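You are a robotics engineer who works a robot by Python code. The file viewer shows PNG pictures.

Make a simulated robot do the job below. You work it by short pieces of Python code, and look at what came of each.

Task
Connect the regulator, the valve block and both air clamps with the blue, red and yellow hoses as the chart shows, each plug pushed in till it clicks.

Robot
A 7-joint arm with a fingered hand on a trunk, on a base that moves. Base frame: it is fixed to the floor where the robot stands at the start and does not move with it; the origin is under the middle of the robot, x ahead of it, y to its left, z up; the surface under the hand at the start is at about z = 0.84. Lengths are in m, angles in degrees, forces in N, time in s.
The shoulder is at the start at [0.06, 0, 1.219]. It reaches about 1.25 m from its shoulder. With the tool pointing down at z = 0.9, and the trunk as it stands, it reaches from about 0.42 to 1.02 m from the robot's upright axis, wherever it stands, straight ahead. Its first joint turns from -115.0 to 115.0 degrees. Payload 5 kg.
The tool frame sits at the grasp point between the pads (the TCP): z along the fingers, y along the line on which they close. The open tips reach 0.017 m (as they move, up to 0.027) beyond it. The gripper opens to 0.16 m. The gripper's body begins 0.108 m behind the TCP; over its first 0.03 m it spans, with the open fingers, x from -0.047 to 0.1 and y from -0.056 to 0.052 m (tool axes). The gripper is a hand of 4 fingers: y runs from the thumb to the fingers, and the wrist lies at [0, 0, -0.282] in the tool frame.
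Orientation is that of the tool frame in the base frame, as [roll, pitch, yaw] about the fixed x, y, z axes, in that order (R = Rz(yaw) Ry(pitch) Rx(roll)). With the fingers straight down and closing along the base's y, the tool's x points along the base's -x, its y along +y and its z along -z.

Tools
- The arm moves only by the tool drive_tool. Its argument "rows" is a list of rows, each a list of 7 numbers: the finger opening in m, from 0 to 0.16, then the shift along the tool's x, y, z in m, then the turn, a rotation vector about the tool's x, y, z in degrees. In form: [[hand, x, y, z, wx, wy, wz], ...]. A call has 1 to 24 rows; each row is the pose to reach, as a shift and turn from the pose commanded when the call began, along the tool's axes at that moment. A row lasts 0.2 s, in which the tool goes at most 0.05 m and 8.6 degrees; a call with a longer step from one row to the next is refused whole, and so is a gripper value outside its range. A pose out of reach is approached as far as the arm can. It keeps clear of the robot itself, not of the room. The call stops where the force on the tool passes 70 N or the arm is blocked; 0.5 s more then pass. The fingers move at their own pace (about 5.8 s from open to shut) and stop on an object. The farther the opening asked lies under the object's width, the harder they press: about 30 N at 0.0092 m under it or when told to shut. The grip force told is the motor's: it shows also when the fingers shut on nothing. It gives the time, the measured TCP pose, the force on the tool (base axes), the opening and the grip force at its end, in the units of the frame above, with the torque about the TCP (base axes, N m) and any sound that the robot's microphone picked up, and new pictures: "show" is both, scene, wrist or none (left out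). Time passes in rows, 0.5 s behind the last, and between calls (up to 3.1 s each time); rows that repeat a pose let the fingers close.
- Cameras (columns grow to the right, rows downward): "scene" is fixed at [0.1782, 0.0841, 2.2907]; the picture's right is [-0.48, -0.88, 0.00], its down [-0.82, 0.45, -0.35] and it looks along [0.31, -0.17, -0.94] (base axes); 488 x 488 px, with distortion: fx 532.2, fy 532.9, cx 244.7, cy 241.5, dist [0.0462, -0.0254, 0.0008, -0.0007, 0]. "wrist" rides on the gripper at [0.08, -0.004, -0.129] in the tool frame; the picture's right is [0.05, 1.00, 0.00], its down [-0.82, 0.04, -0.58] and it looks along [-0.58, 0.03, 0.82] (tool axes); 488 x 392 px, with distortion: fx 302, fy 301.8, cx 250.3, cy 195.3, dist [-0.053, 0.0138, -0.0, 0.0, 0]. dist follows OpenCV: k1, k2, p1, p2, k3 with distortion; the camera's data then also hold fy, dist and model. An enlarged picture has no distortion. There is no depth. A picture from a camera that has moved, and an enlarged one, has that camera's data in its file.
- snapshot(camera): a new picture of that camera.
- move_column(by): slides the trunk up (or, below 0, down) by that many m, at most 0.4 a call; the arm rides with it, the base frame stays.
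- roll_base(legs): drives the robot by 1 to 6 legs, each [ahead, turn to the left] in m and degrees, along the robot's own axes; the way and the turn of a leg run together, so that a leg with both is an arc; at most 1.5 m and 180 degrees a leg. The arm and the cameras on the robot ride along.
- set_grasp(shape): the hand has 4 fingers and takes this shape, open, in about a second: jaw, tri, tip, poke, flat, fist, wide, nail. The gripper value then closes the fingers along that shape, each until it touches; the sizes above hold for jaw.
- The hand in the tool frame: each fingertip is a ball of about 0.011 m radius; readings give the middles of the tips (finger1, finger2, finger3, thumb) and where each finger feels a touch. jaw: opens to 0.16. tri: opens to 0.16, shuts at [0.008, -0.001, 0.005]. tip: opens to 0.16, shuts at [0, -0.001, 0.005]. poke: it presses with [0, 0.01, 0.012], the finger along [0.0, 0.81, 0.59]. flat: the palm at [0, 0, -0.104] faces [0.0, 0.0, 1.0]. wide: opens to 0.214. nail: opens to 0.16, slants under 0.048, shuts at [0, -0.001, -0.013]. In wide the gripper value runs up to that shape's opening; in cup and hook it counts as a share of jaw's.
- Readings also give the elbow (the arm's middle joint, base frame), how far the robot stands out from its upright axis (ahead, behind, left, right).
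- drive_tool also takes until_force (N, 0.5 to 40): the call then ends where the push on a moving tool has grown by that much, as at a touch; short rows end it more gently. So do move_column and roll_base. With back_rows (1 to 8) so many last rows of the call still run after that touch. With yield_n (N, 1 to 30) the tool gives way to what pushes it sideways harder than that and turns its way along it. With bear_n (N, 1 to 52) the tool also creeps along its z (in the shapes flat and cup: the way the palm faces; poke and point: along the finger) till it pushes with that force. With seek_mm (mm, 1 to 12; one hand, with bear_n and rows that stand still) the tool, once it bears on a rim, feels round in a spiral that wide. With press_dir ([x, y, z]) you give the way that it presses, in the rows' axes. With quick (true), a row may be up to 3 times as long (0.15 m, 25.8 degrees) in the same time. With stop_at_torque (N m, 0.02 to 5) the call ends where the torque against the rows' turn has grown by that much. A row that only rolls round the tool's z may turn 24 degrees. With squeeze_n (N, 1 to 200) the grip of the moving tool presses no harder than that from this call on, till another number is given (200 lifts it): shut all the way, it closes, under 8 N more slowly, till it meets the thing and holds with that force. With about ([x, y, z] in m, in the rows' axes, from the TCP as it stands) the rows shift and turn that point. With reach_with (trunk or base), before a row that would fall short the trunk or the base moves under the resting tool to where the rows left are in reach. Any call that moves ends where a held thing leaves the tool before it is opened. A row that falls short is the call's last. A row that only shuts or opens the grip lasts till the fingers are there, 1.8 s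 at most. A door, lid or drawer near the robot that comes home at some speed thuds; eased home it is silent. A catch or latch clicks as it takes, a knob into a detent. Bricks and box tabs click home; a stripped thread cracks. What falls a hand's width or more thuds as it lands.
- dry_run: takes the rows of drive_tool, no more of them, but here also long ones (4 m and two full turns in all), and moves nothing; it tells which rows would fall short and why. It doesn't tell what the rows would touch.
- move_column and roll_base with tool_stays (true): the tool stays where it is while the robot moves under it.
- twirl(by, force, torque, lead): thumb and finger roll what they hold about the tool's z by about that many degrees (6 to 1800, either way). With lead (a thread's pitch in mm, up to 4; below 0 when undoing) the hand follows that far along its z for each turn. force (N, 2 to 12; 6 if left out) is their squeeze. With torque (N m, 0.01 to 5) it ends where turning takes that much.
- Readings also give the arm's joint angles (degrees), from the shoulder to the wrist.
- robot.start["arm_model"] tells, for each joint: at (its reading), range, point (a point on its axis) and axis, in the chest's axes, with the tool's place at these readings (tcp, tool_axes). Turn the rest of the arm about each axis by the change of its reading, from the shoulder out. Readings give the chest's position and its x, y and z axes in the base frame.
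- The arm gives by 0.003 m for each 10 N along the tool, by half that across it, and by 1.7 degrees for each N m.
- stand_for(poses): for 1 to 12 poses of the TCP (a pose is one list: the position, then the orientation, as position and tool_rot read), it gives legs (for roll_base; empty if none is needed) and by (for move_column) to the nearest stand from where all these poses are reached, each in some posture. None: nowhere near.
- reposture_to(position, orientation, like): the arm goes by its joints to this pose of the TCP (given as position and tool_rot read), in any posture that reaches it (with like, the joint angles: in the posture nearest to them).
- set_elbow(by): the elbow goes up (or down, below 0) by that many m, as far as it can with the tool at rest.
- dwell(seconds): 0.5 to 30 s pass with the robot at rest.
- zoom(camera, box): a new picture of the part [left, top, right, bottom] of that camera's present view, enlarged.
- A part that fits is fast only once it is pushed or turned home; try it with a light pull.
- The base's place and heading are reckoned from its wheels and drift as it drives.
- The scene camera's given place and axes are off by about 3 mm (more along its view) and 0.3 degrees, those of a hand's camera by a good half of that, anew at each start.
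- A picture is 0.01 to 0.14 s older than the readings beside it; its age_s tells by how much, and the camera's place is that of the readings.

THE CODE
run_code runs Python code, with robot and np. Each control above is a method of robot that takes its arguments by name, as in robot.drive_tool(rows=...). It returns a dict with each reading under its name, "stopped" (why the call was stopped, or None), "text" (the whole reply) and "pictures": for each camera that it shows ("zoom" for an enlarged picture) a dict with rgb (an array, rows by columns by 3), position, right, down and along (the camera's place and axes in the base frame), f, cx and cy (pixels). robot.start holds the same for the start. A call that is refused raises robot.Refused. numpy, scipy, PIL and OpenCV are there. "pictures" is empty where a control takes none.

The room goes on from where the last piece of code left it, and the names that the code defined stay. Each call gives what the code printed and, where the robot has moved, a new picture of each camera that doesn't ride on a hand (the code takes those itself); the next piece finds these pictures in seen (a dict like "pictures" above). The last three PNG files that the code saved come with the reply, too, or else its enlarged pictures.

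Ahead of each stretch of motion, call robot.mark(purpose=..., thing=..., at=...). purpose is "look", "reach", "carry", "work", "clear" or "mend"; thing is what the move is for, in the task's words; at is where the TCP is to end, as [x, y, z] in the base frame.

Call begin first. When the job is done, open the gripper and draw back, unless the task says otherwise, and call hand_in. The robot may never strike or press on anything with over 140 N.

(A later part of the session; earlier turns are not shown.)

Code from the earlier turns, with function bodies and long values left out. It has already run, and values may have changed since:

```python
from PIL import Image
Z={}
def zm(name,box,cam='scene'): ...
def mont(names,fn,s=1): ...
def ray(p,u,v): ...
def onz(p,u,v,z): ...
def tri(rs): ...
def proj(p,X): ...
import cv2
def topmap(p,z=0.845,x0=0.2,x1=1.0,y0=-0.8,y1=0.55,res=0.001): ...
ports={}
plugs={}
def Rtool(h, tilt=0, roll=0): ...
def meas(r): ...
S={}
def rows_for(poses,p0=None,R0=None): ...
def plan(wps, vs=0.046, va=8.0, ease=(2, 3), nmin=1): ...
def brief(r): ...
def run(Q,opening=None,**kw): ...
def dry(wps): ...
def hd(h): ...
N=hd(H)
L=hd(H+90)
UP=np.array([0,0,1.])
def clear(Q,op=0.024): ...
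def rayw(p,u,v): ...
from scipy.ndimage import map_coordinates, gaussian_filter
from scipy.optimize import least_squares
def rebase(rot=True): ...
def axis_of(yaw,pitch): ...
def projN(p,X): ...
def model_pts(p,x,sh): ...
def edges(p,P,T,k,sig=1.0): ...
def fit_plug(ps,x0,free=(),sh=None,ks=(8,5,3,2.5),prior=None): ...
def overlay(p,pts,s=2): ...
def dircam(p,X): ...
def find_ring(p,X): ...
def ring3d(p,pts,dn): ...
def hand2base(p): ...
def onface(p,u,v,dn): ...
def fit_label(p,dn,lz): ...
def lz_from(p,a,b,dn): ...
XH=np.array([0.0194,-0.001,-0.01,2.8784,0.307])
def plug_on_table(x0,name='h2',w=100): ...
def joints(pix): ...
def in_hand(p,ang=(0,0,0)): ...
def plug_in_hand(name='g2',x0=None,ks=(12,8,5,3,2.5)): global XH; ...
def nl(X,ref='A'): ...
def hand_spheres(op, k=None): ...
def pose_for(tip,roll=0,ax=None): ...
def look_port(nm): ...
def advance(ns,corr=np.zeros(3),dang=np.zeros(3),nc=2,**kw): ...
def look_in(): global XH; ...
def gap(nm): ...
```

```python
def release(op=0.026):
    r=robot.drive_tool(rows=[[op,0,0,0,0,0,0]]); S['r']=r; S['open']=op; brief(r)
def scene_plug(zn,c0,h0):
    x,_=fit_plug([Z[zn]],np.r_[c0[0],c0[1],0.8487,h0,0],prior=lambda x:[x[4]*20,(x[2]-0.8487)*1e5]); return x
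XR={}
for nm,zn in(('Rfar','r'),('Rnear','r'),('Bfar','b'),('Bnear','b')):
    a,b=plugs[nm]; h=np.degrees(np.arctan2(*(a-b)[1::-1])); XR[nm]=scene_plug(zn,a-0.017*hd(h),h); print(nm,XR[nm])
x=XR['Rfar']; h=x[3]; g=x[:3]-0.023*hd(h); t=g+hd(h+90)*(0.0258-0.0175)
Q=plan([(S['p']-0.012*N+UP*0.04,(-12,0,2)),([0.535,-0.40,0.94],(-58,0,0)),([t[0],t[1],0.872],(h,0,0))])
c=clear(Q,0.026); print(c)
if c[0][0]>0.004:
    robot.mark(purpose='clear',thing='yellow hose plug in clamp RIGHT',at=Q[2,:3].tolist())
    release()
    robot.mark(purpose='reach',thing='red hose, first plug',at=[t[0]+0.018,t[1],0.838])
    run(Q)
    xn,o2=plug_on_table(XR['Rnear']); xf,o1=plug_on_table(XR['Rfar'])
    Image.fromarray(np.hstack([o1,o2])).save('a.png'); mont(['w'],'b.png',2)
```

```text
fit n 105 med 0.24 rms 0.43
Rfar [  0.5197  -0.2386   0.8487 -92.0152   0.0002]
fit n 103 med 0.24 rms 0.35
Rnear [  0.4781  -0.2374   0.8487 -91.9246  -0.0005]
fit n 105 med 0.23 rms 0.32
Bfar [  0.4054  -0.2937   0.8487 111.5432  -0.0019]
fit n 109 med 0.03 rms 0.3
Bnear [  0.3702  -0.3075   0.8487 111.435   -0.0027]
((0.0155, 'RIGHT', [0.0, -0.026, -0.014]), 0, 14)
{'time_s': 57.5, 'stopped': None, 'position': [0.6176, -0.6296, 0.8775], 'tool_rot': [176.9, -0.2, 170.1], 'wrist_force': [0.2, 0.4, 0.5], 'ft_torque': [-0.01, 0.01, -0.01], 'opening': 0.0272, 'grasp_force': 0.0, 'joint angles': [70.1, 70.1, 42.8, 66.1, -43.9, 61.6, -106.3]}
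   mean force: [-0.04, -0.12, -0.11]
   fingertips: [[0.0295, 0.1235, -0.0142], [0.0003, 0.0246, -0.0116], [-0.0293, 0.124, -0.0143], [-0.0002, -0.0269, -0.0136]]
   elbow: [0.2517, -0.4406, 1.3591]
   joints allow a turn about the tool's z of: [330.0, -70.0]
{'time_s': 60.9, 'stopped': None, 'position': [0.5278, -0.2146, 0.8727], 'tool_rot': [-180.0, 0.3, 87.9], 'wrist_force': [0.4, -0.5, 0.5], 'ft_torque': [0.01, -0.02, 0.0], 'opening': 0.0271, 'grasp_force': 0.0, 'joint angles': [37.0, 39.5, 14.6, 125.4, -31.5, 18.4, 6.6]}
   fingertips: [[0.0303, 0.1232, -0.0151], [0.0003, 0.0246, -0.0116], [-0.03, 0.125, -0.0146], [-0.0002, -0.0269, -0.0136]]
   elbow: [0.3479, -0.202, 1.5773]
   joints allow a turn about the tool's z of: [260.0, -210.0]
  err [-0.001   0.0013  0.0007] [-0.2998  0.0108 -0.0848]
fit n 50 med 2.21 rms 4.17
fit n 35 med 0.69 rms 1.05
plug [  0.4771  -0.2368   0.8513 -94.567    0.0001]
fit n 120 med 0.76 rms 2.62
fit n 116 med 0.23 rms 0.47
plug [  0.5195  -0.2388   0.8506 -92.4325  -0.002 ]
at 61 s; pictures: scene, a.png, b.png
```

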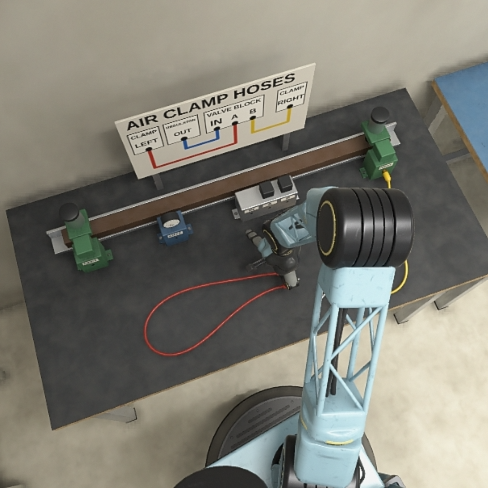

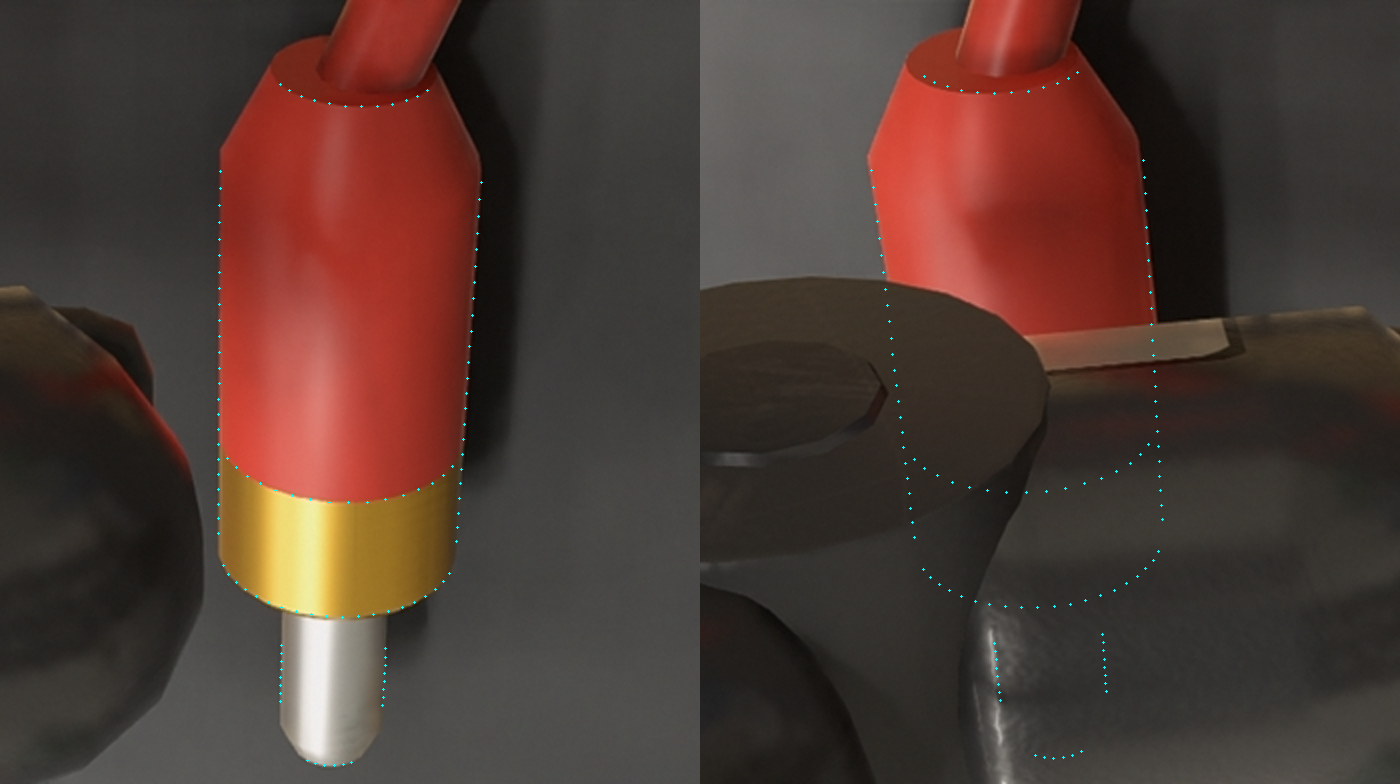

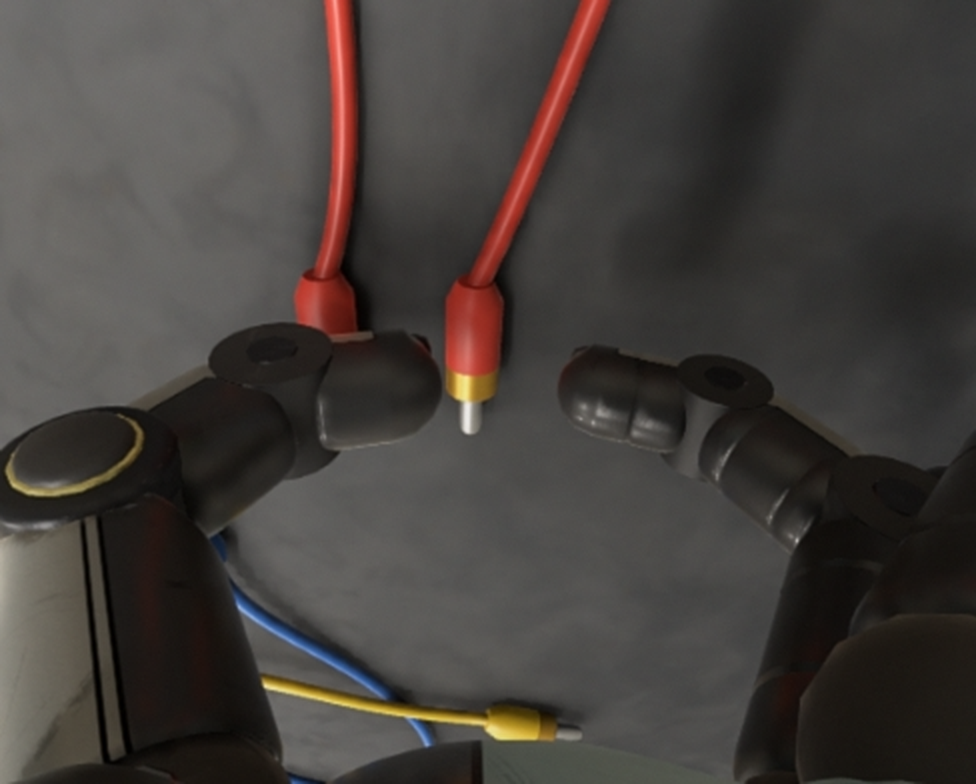

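```python
def rel_plug(x):
    # the plug, measured from the camera, placed relative to the commanded pose
    A,b=hand2base(Z['w']); y=x.copy(); y[:3]=x[:3]-b+S['p']; return y
y=rel_plug(xf); print(y); h=y[3]; l=hd(h+90)
g=y[:3]-0.0225*hd(h); zt=y[2]-0.0103; print('touch z',zt)
zt=(zt+0.838)/2
prof=[(.009,.027),(.009,.020),(.009,.014),(.0095,.0095),(.012,.0075),(.016,.0058),(.020,.0042),(.024,.0028),(.027,.0018),(.029,.001),(.0295,.0003)]
Q=np.array([np.r_[(g+l*a)[:2],zt+dz,h,0,min(1.5,0.2*i)] for i,(a,dz) in enumerate(prof)])
print(clear(Q,0.026))
run(Q,until_force=4)
x0=xf.copy(); x0[:3]+=l*0.022; x0[2]=0.849
Z['w']=robot.snapshot(camera='wrist')['pictures']['wrist']; mont(['w'],'b.png',2)
```

```text
[  0.52    -0.2421   0.8501 -92.4325  -0.002 ]
touch z 0.8398189987203845
((0.0095, 'A', [-0.03, 0.127, -0.011]), 10, 11)
STOPPED
{'time_s': 62.8, 'stopped': "stopped in row 6: the force on the tool changed by as much as was asked; the commanded pose now lies on the row's line, as far along as the tool got", 'position': [0.5317, -0.2187, 0.8489], 'tool_rot': [179.5, 0.2, 87.5], 'wrist_force': [-0.1, 1.2, 3.7], 'ft_torque': [0.02, 0.24, -0.02], 'opening': 0.0268, 'grasp_force': 0.1, 'joint angles': [36.2, 42.0, 12.9, 124.5, -32.1, 16.0, 7.0]}
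   fingertips: [[0.0303, 0.1232, -0.0151], [0.0003, 0.0246, -0.0116], [-0.03, 0.125, -0.0146], [-0.0002, -0.0269, -0.0136]]
   touch: [-, -, -, [0.0002, -0.0512, -0.007]]
   elbow: [0.3619, -0.2081, 1.5631]
   joints allow a turn about the tool's z of: [260.0, -210.0]
   stopped in row 6: the force on the tool changed by as much as was asked; the commanded pose now lies on the row's line, as far along as the tool got
  err [0. 0. 0.] [-0.1568  1.0077 -0.0693]
at 63 s; pictures: scene, b.png
```

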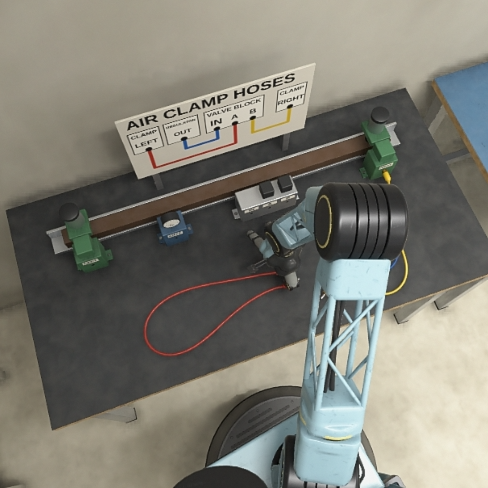

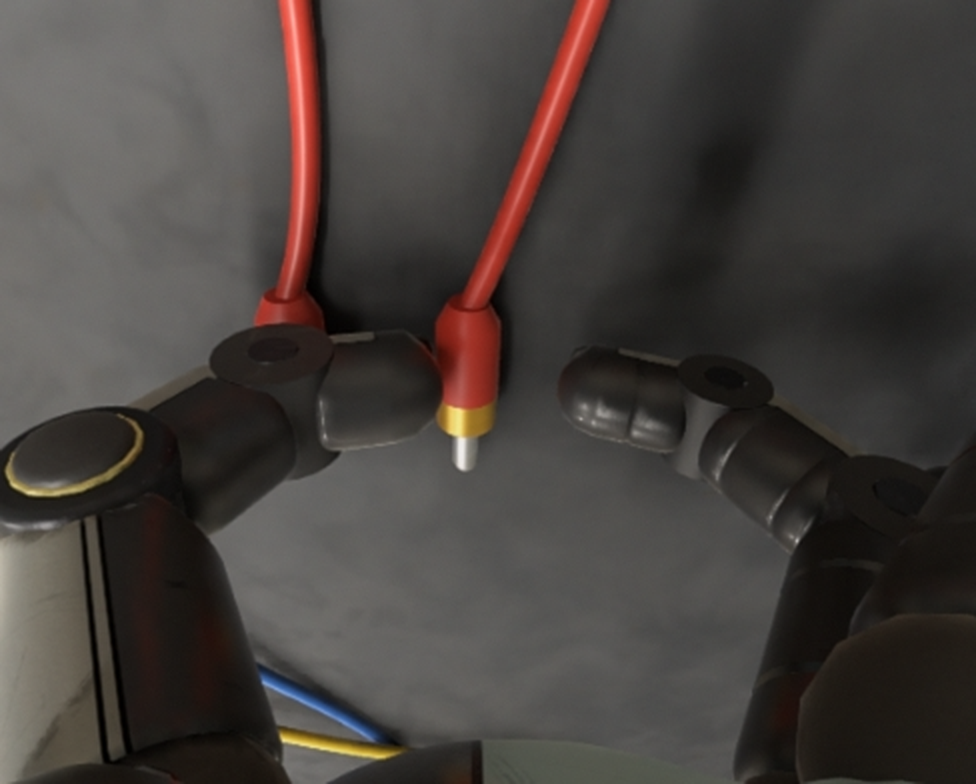

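```python
S['R']=meas(S['r'])[1]; p0=S['p'].copy()
prof=[(.001,.0015),(.005,.0015),(.009,.001),(.013,-.001),(.016,-.0035),(.018,-.006),(.019,-.008),(.019,-.009),(.019,-.010)]
Q=np.array([np.r_[p0+l*a+UP*dz,h,0,min(1.3,0.5+0.1*i)] for i,(a,dz) in enumerate(prof)])
run(Q)
Z['w']=robot.snapshot(camera='wrist')['pictures']['wrist']; mont(['w'],'b.png',2)
```

```text
{'time_s': 64.8, 'stopped': None, 'position': [0.5492, -0.2206, 0.8383], 'tool_rot': [178.6, 0.0, 87.4], 'wrist_force': [0.1, 1.0, 3.1], 'ft_torque': [-0.01, 0.08, 0.01], 'opening': 0.0274, 'grasp_force': 0.1, 'joint angles': [35.3, 43.8, 12.5, 122.5, -32.0, 15.3, 7.3]}
   fingertips: [[0.0303, 0.1232, -0.0151], [0.0003, 0.0246, -0.0116], [-0.03, 0.125, -0.0146], [0.0005, -0.0255, -0.0151]]
   touch: [-, -, -, [-0.0008, -0.0246, -0.0031]]
   elbow: [0.3715, -0.2102, 1.5512]
   joints allow a turn about the tool's z of: [260.0, -210.0]
  err [-0.0015 -0.0011 -0.0006] [-0.0044 -0.0999 -0.1675]
at 65 s; pictures: scene, b.png
```

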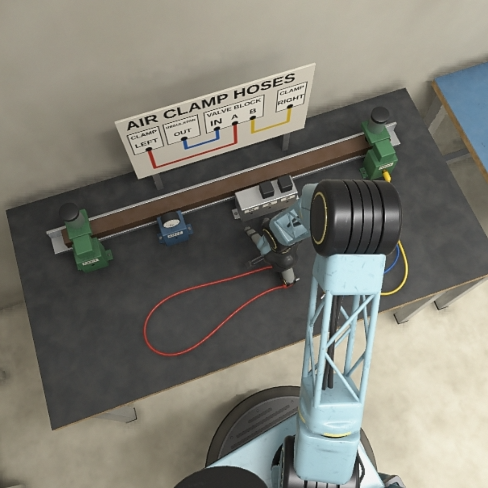

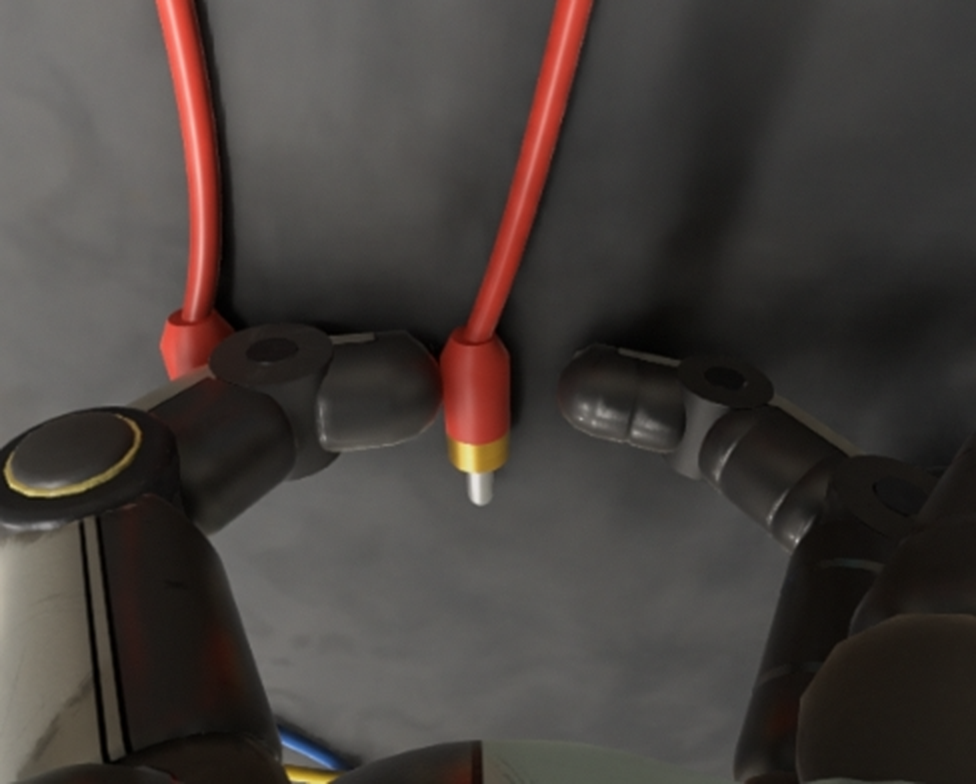

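```python
o=plug_in_hand(x0=np.array([0.025,-0.005,0.0103,6,0]),ks=(16,12,8,5,3,2.5)); Image.fromarray(o).save('a.png')
```

```text
fit n 108 med 0.22 rms 0.48
in hand [ 0.0243 -0.0048  0.0105  3.7268 -0.1815] tip [ 0.0413 -0.0037  0.0105] grip [ 0.0044 -0.0061  0.0106]
at 65 s; pictures: a.png
```

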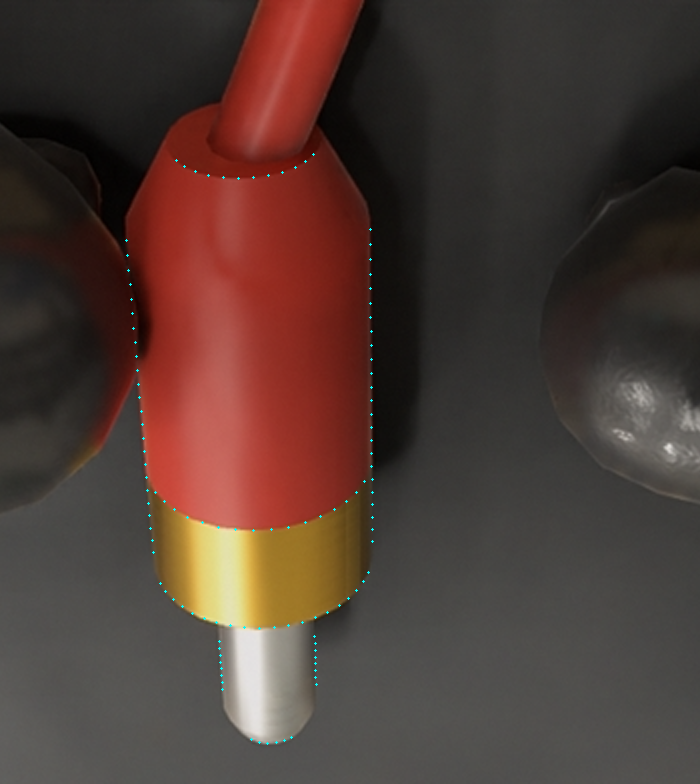

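```python
def shut(x0):
    z0=meas(S['r'])[0][2]
    r=robot.drive_tool(rows=[[0,0,0,0,0,0,0]]*2,squeeze_n=5,bear_n=3); S['r']=r; brief(r); S['open']=0
    o=plug_in_hand(x0=x0,ks=(16,12,8,5,3,2.5)); Z['w']=robot.snapshot(camera='wrist')['pictures']['wrist']
    Image.fromarray(np.hstack([o,cv2.resize(Z['w']['rgb'],None,fx=2,fy=2)])).save('a.png')
shut(np.array([0.024,-0.001,0.0105,3,0]))
```

```text
{'time_s': 66.6, 'stopped': None, 'position': [0.5508, -0.2199, 0.8387], 'tool_rot': [177.8, 0.1, 87.5], 'wrist_force': [2.7, 0.5, 3.5], 'ft_torque': [-0.02, -0.44, -0.02], 'opening': 0.0111, 'grasp_force': 5.1, 'joint angles': [35.2, 43.6, 12.3, 122.8, -32.2, 14.3, 7.4]}
   mean force: [0.96, 0.05, 2.86]
   fingertips: [[0.0299, 0.1124, -0.0047], [0.0001, 0.0144, -0.0119], [-0.0298, 0.1124, -0.0044], [0.0007, -0.0195, -0.0138]]
   touch: [[0.0297, 0.1121, 0.0044], [-0.0005, 0.0062, -0.0116], [-0.0302, 0.1125, 0.0038], [0.0006, -0.011, -0.0103]]
   elbow: [0.3723, -0.2082, 1.5493]
   joints allow a turn about the tool's z of: [260.0, -210.0]
fit n 93 med 0.25 rms 0.52
in hand [ 0.0246 -0.0013  0.0097  3.114  -0.8603] tip [ 0.0416 -0.0003  0.0095] grip [ 0.0047 -0.0023  0.01  ]
at 67 s; pictures: scene, a.png
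```

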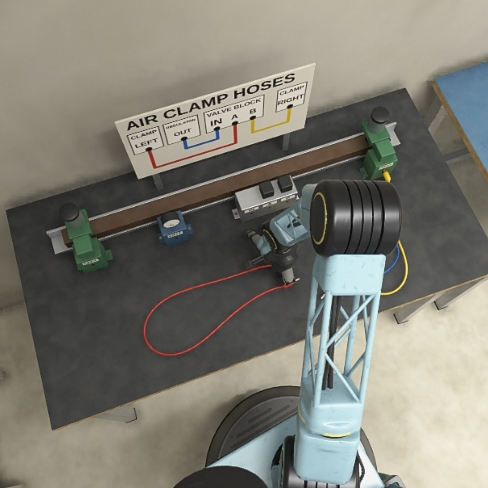

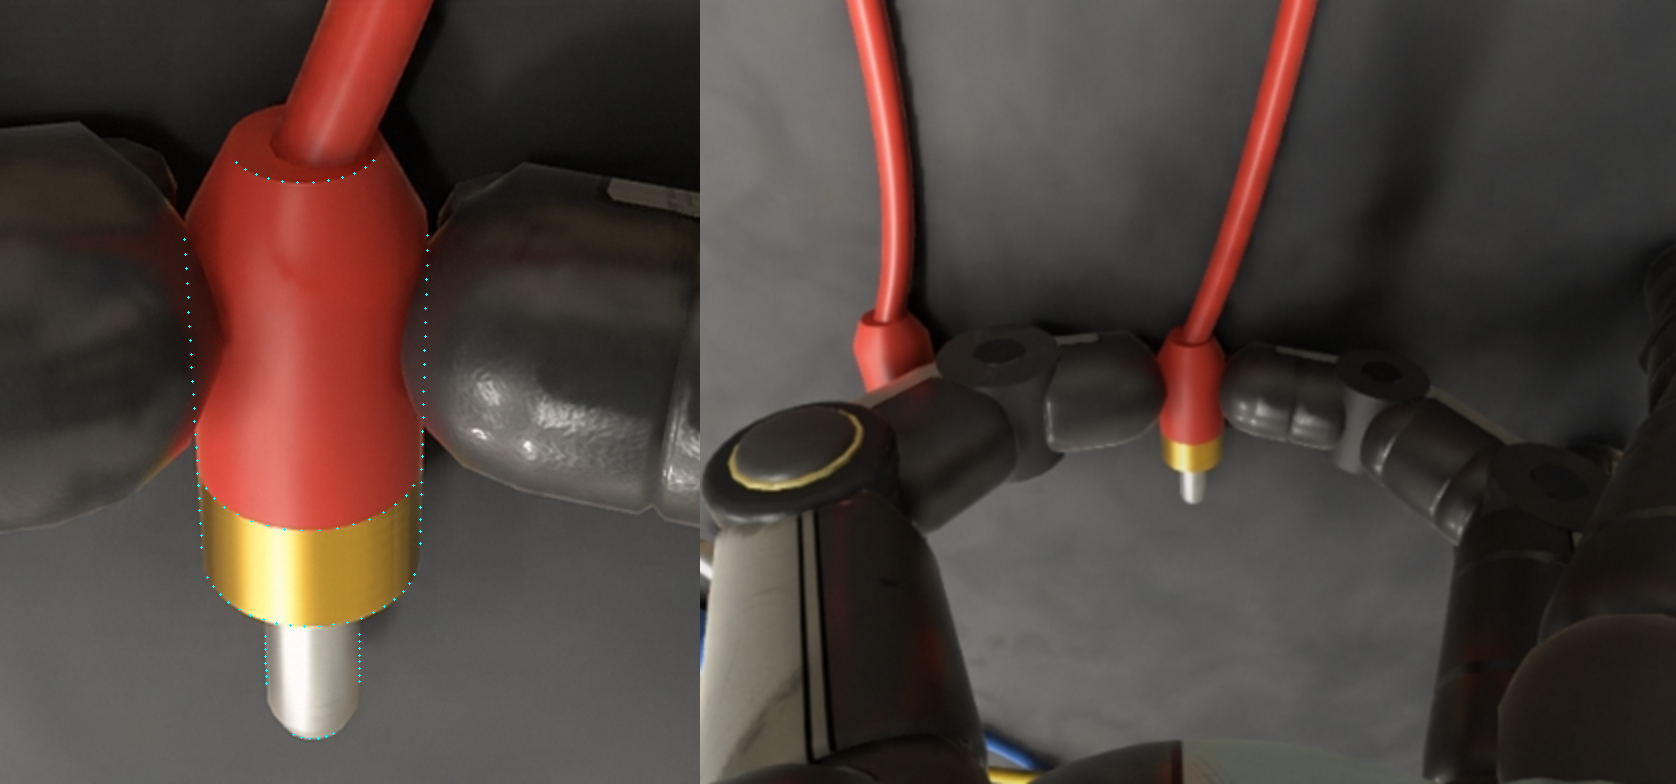

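```python
def lift_plan(wps,**kw):
    p0=S['p'].copy(); a0=S['ang'].copy()
    Q0=np.array([np.r_[p0+UP*d,a0] for d in (0.005,0.013,0.023)])
    S['p']=Q0[-1,:3].copy(); Q=plan(wps,**kw); S['p']=p0
    return np.vstack([Q0,Q])
S['port']='LEFT'
pp,aa=pose_for(ports['LEFT']-0.009*N,2); print(pp,aa)
Q=lift_plan([([0.565,-0.17,1.00],(-86,0,1)),([0.62,0.12,1.09],(-42,0,1)),([0.675,0.265,0.93],(-16,0,2)),(pp,aa)],vs=0.042,ease=(2,4))
c=clear(Q,0.01); print(c, clear(np.array([np.r_[pp+0.028*N,aa]]),0.01))
print(dry([(q[:3],q[3:]) for q in Q[::3]]+[(pp+0.03*N,aa)]))
if c[0][0]>0.004:
    robot.mark(purpose='carry',thing='red hose plug to clamp LEFT',at=pp.tolist())
    run(Q,squeeze_n=22); out,ax=look_port('LEFT')
```

```text
[0.7278 0.245  0.876 ] (np.float64(-12.515568718847739), np.float64(0.7527210857652662), 2)
((0.0218, 'LEFT', [-0.03, 0.038, -0.095]), 24, 25) ((0.0073, 'LEFT', [-0.03, 0.038, -0.095]), 0, 1)
every row is in reach
fingertips at the last pose, as now bent (base frame): [[0.748, 0.355, 0.886], [0.756, 0.253, 0.89], [0.807, 0.342, 0.887], [0.749, 0.22, 0.89]]
{'time_s': 72.7, 'stopped': None, 'position': [0.725, 0.2453, 0.8775], 'tool_rot': [177.7, 1.4, 167.4], 'wrist_force': [-0.1, 0.0, 0.8], 'ft_torque': [-0.02, 0.0, 0.01], 'opening': 0.008, 'grasp_force': 21.8, 'joint angles': [6.0, 55.5, 36.8, 97.5, -46.7, 40.7, -23.0]}
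   fingertips: [[0.0295, 0.0953, 0.0053], [-0.0002, 0.0123, -0.0121], [-0.0299, 0.0951, 0.0046], [-0.0004, -0.0188, -0.0148]]
   touch: [-, [0.0002, 0.0057, -0.0102], -, [-0.0002, -0.01, -0.0111]]
   elbow: [0.492, -0.0202, 1.4742]
   joints allow a turn about the tool's z of: [280.0, -160.0]
  err [-0.0028  0.0003  0.0015] [ 0.1516 -0.6975 -0.0525]
fit n 84 med 0.2 rms 0.42
in hand [ 0.0243 -0.0015  0.0099  2.1494 -1.4152] tip [ 0.0413 -0.0009  0.0095] grip [ 0.0044 -0.0023  0.0104]
ring [0.777  0.2336 0.8874] 0.0043966614793436555 6.090707383744955e-05
label 0.041258905419744696 0.016733748558893424 -2.803830356856718e-05 0.033952473931264215
prior hole [0.777  0.2336 0.8874] to go n,l,z [ 0.0167  0.0002 -0.0003]
ring hole [0.7784 0.2334 0.8863] to go n,l,z [ 0.0181  0.0002 -0.0015]
label hole [0.7797 0.2332 0.8852] to go n,l,z [ 0.0194  0.0002 -0.0026]
axis -10.349780226947912 0.07200309375871065 cam-derived tcp - commanded [-0.0071  0.0013  0.0013]
at 73 s; pictures: scene, a.png, b.png
```

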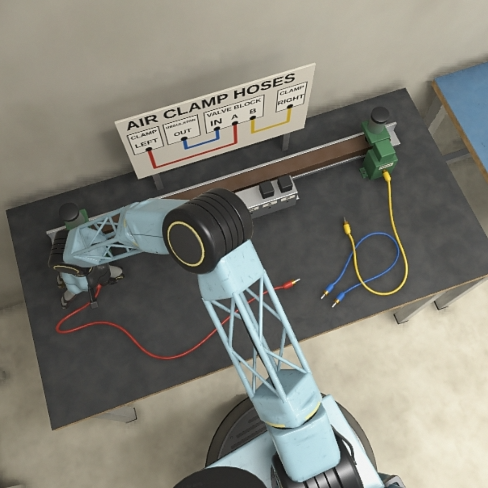

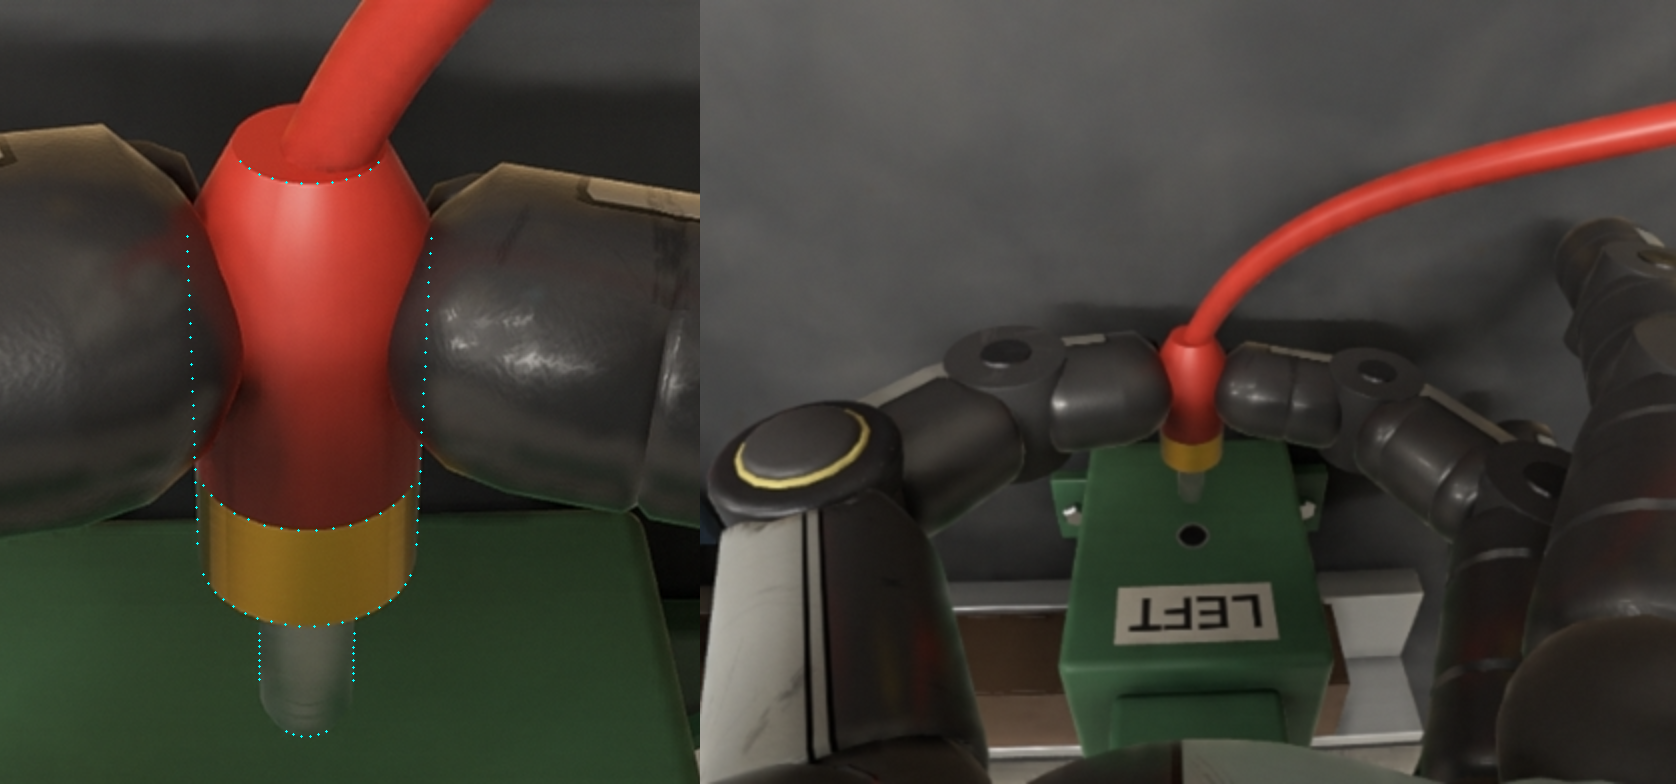

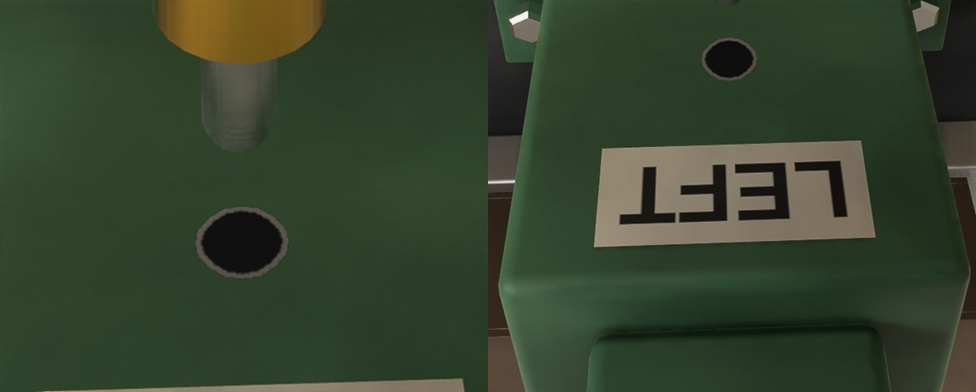

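```python
def fix(out,ax):
    d=0.7*out['label']+0.3*out['ring']
    R=Rtool(*S['ang']); R0=Rtool(0,0,0); t=R0.T@(XH[:3]+0.017*axis_of(*XH[3:])); a=R.T@ax
    o=least_squares(lambda v:Rtool(v[0],v[1],S['ang'][2])@a-N,S['ang'][:2]); ang=np.r_[o.x,S['ang'][2]]
    corr=d-N*(d@N)-(Rtool(*ang)@t-R@t)
    return d@N,corr,ang-S['ang']
def to_mouth(out,ax,left=0.002):
    dn,corr,da=fix(out,ax); print(dn,corr,da)
    advance((dn-left)*np.array([0.2,0.5,0.78,0.93,1]),corr,da,nc=3,until_force=3)
    return look_port(S['port'])
robot.mark(purpose='work',thing='red hose plug into clamp LEFT',at=[0.755,0.24,0.876])
out,ax=to_mouth(out,ax)
```

```text
0.01897779311499599 [-0.0001 -0.0005 -0.0022] [ 0.9473 -0.0721  0.    ]
{'time_s': 74.2, 'stopped': None, 'position': [0.7402, 0.2413, 0.8749], 'tool_rot': [177.8, 1.3, 168.5], 'wrist_force': [0.0, -1.1, 0.1], 'ft_torque': [-0.01, -0.01, -0.01], 'opening': 0.0077, 'grasp_force': 21.9, 'joint angles': [6.4, 56.9, 37.1, 94.9, -46.4, 42.0, -25.8]}
   fingertips: [[0.0295, 0.0953, 0.0053], [-0.0002, 0.0123, -0.0121], [-0.0299, 0.0951, 0.0046], [-0.0004, -0.0188, -0.0148]]
   touch: [-, [-0.0004, 0.0066, -0.0115], -, [0.0002, -0.0104, -0.0109]]
   elbow: [0.4965, -0.021, 1.4631]
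   joints allow a turn about the tool's z of: [280.0, -160.0]
  err [-0.0042 -0.0005  0.0011] [ 0.0717 -0.6472  0.0955]
went n,l,z [ 0.0156 -0.0015 -0.0026] force n,l,z [ 0.2 -1.1  0.1] tcp to face 0.03757930791590142
fit n 74 med 0.24 rms 0.47
in hand [ 0.0246 -0.0015  0.0099  2.2628 -0.6482] tip [ 0.0416 -0.0008  0.0097] grip [ 0.0046 -0.0023  0.0101]
ring [0.7785 0.2427 0.8916] 0.01384646389175943 0.0012660710264083168
too many indices for array: array is 1-dimensional, but 2 were indexed
prior hole [0.7785 0.2427 0.8916] to go n,l,z [-0.0033  0.0105  0.0062]
ring hole [0.6963 0.2464 0.9666] to go n,l,z [-0.0851  0.0008  0.0812]
label hole [0.7787 0.2427 0.8914] to go n,l,z [-0.0032  0.0105  0.0061]
axis -9.184685158081201 0.7277688449374716 cam-derived tcp - commanded [-0.0046 -0.0007  0.001 ]
at 74 s; pictures: scene, a.png, b.png
```

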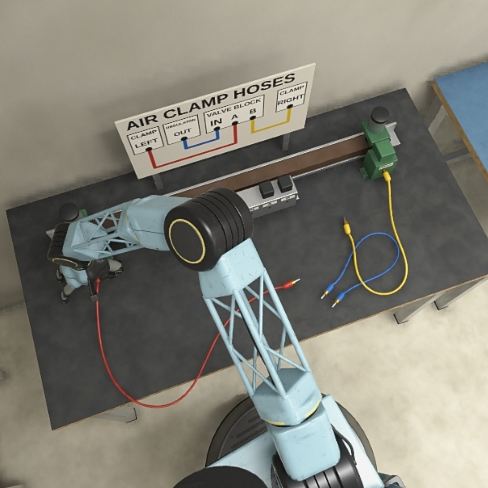

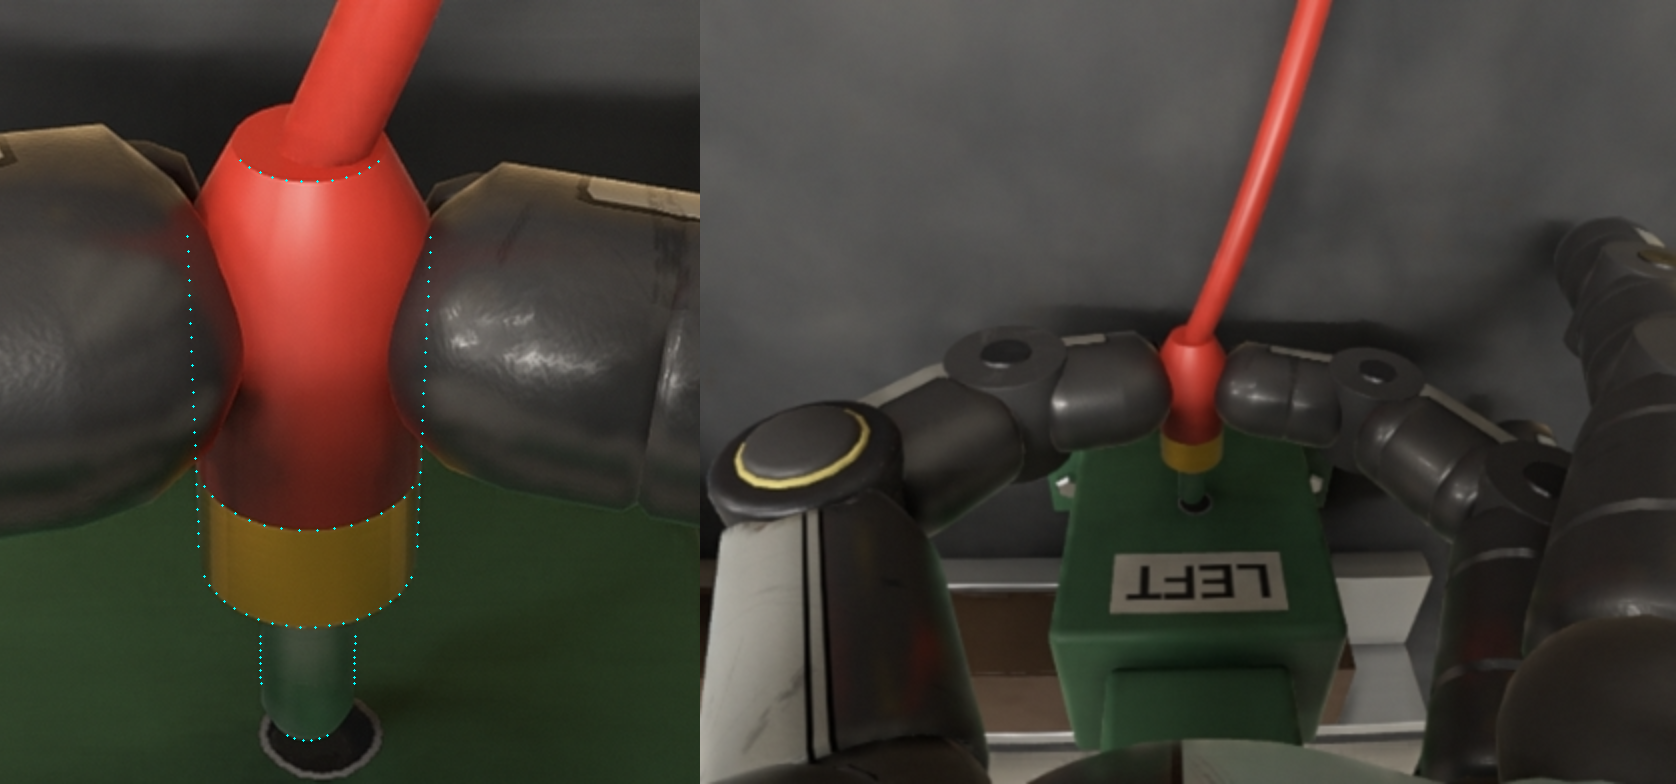

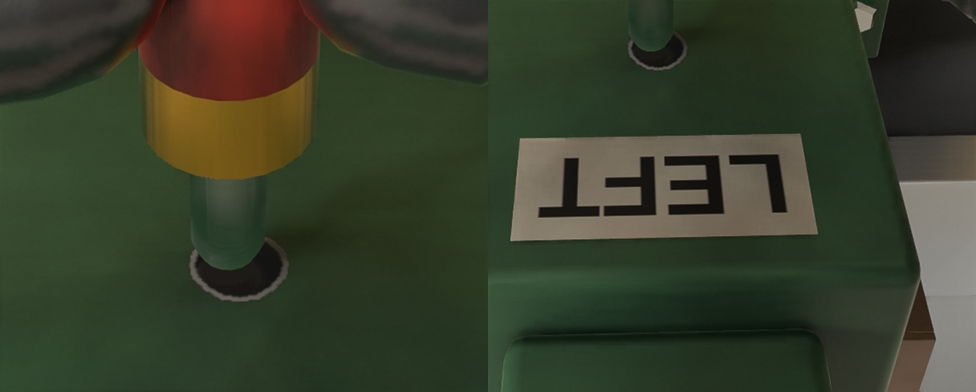

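```python
from scipy import ndimage as ndi
LAB={k:dict(w=0.04205,top=0.0345,dl=0.0) for k in ports}
def label_hole(nm,hc):
    w=Z['w']; dn=hc@N
    u=proj(w,hc+0.0255*UP); f=zm('face',[int(u[0]-80),int(u[1]-64),int(u[0]+80),int(u[1]+64)],'wrist')
    g=gaussian_filter(f['rgb'][...,0].astype(float),1.5)
    ins=projN(f,np.array([hc+L*l+UP*z for l in np.linspace(-.018,.018,9) for z in np.linspace(.021,.031,5)])); vals=map_coordinates(g,[ins[:,1],ins[:,0]],order=1)
    outs=projN(f,np.array([hc+L*l+UP*0.011 for l in np.linspace(-.018,.018,9)])); vo=np.median(map_coordinates(g,[outs[:,1],outs[:,0]],order=1))
    lab,_=ndi.label(g>(np.percentile(vals,80)+vo)/2); ids=lab[ins[:,1].astype(int),ins[:,0].astype(int)]; k=np.bincount(ids[ids>0]).argmax(); m=ndi.binary_fill_holes(lab==k)
    yy,xx=np.nonzero(m&~ndi.binary_erosion(m)); X=np.array([onface(f,a,b_,dn) for a,b_ in zip(xx,yy)])
    lz,wd,ht=fit_label(f,dn,[*np.percentile(X@L,[5,95]),*np.percentile(X[:,2],[10,90])]); s=LAB[nm]['w']/wd
    top=w['position']+(N*dn+L*(lz[0]+lz[1])/2+UP*lz[3]-w['position'])*s
    print('label',round(wd,5),round(ht*s,5))
    return top-UP*LAB[nm]['top']+L*LAB[nm]['dl']
def look_port(nm,ring=True):
    Z['w']=robot.snapshot(camera='wrist')['pictures']['wrist']; o=plug_in_hand(); w=Z['w']
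    A,b=hand2base(w); tip=A@(XH[:3]+0.017*axis_of(*XH[3:]))+b; ax=A@axis_of(*XH[3:])
    Image.fromarray(np.hstack([o,cv2.resize(Z['w']['rgb'],None,fx=2,fy=2)])).save('a.png')
    hl=label_hole(nm,ports[nm]); hs=dict(label=hl,ring=hl)
    u=proj(w,hl); p=zm('port',[int(u[0]-42),int(u[1]-40),int(u[0]+43),int(u[1]+28)],'wrist')
    if ring and (hl-tip)@N>0.0075:
        hc,rr,sd=ring3d(p,find_ring(p,hl),hl@N); print('ring against label',(hc-hl)@L,(hc-hl)[2],rr,sd)
        if sd<2e-4: hs['ring']=w['position']+(hc-w['position'])*0.00446/rr
    out={}
    for k,h in hs.items(): d=h-tip; out[k]=d; print(k,'hole',h,'to go n,l,z',np.array([d@N,d@L,d[2]]))
    print('axis',np.degrees(np.arctan2(ax[1],ax[0])),np.degrees(np.arcsin(ax[2])),'cam-derived tcp - commanded',b-S['p'])
    t=np.linspace(0,2*np.pi,24)[:,None]
    Image.fromarray(np.hstack([overlay(p,hl+0.00446*(np.cos(t)*L+np.sin(t)*UP),1),Z['face']['rgb']])).save('b.png')
    return out,ax
ports['LEFT']=np.array([0.781,0.233,0.8855])
out,ax=look_port('LEFT')
```

```text
fit n 78 med 0.23 rms 0.48
in hand [ 0.0245 -0.0015  0.01    2.2566 -0.6923] tip [ 0.0415 -0.0008  0.0097] grip [ 0.0045 -0.0023  0.0102]
label 0.04163 0.01705
label hole [0.7822 0.2324 0.8857] to go n,l,z [0.002  0.001  0.0002]
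ring hole [0.7822 0.2324 0.8857] to go n,l,z [0.002  0.001  0.0002]
axis -9.189212463037217 0.6834437175177898 cam-derived tcp - commanded [-0.0046 -0.0007  0.001 ]
at 74 s; pictures: a.png, b.png
```

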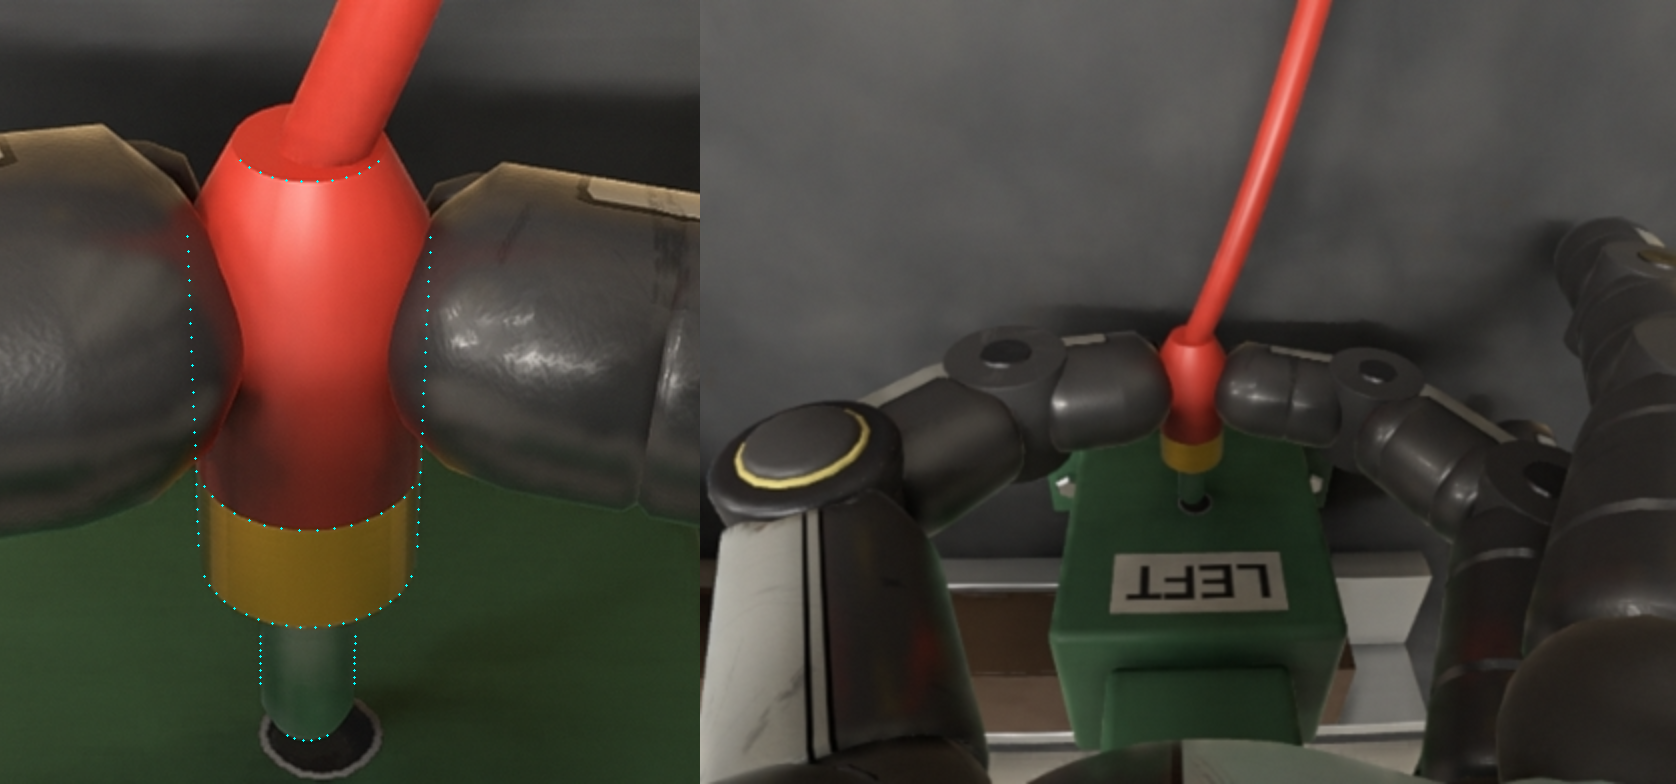

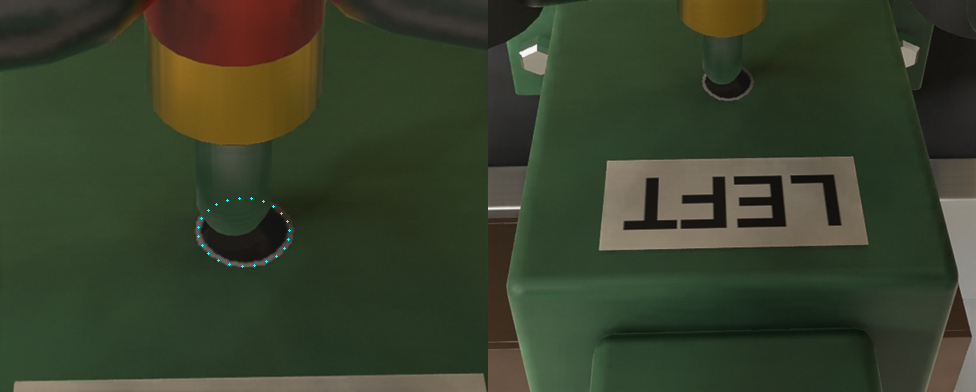

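```python
def gap(nm):
    x=look_in(); A,b=hand2base(Z['w']); c=A@x[:3]+b; hc=c+N*(ports[nm]@N-c@N)
    d=label_hole(nm,hc)-c; d=np.array([d@N,d@L,d[2]]); print('collar to hole n,l,z',d); return d,x
def feed(out):
    d=out['label']; dn=d@N; corr=d-N*dn+0.0003*UP
    advance(np.r_[dn*np.array([0.15,0.5,0.9]),dn+0.0013*np.arange(1,7)],corr,until_force=7)
    g,x=gap(S['port'])
    ok=g[0]<0.0135 and abs(g[1])<0.0015 and abs(g[2])<0.0015 and abs(x[4]-XH[4])<4 and S['r']['grasp_force']>5
    print('entered',ok); return ok,g
def home(g,F=23,**kw):
    f0=max(0,-np.array(S['r']['wrist_force'])@N); tot=g[0]-0.001+0.0125; n=int(np.ceil(tot/0.0014))
    r=advance(np.linspace(0,tot,n+1)[1:],until_force=F-f0,**kw); g,x=gap(S['port'])
    return 'snap' in r['text'] or 'click' in r['text'],g
def pull():
    f0=max(0,-np.array(S['r']['wrist_force'])@N); d=0.0033+0.0004*f0
    r=advance(-d*np.array([0.3,0.65,1,1,1])); return gap(S['port'])[0]
ok,g=feed(out)
if ok:
    snapped,g=home(g,squeeze_n=24); print('snapped',snapped)
```

```text
{'time_s': 76.3, 'stopped': None, 'position': [0.7501, 0.2413, 0.8755], 'tool_rot': [177.8, 1.3, 168.4], 'wrist_force': [-2.7, 0.7, -0.3], 'ft_torque': [0.02, -0.05, -0.01], 'opening': 0.0071, 'grasp_force': 21.9, 'joint angles': [6.4, 57.5, 37.2, 93.4, -46.1, 42.7, -26.6]}
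   fingertips: [[0.0295, 0.0953, 0.0053], [-0.0007, 0.0142, -0.0112], [-0.0299, 0.0951, 0.0046], [0.0006, -0.0179, -0.015]]
   touch: [-, [-0.0004, 0.0063, -0.0101], -, [0.0002, -0.0092, -0.011]]
   elbow: [0.5001, -0.0252, 1.4594]
   joints allow a turn about the tool's z of: [270.0, -160.0]
  err [-0.0042  0.0001  0.0011] [ 0.0712 -0.6473 -0.0045]
went n,l,z [0.0098 0.0016 0.0006] force n,l,z [-2.8  0.2 -0.3] tcp to face 0.03184068528026086
fit n 78 med 0.27 rms 0.49
in hand [ 0.0268 -0.0014  0.008   1.4302  3.8378]
label 0.04172 0.01703
collar to hole n,l,z [ 0.0075 -0.0003  0.0026]
entered False
at 76 s; pictures: scene, a.png
```

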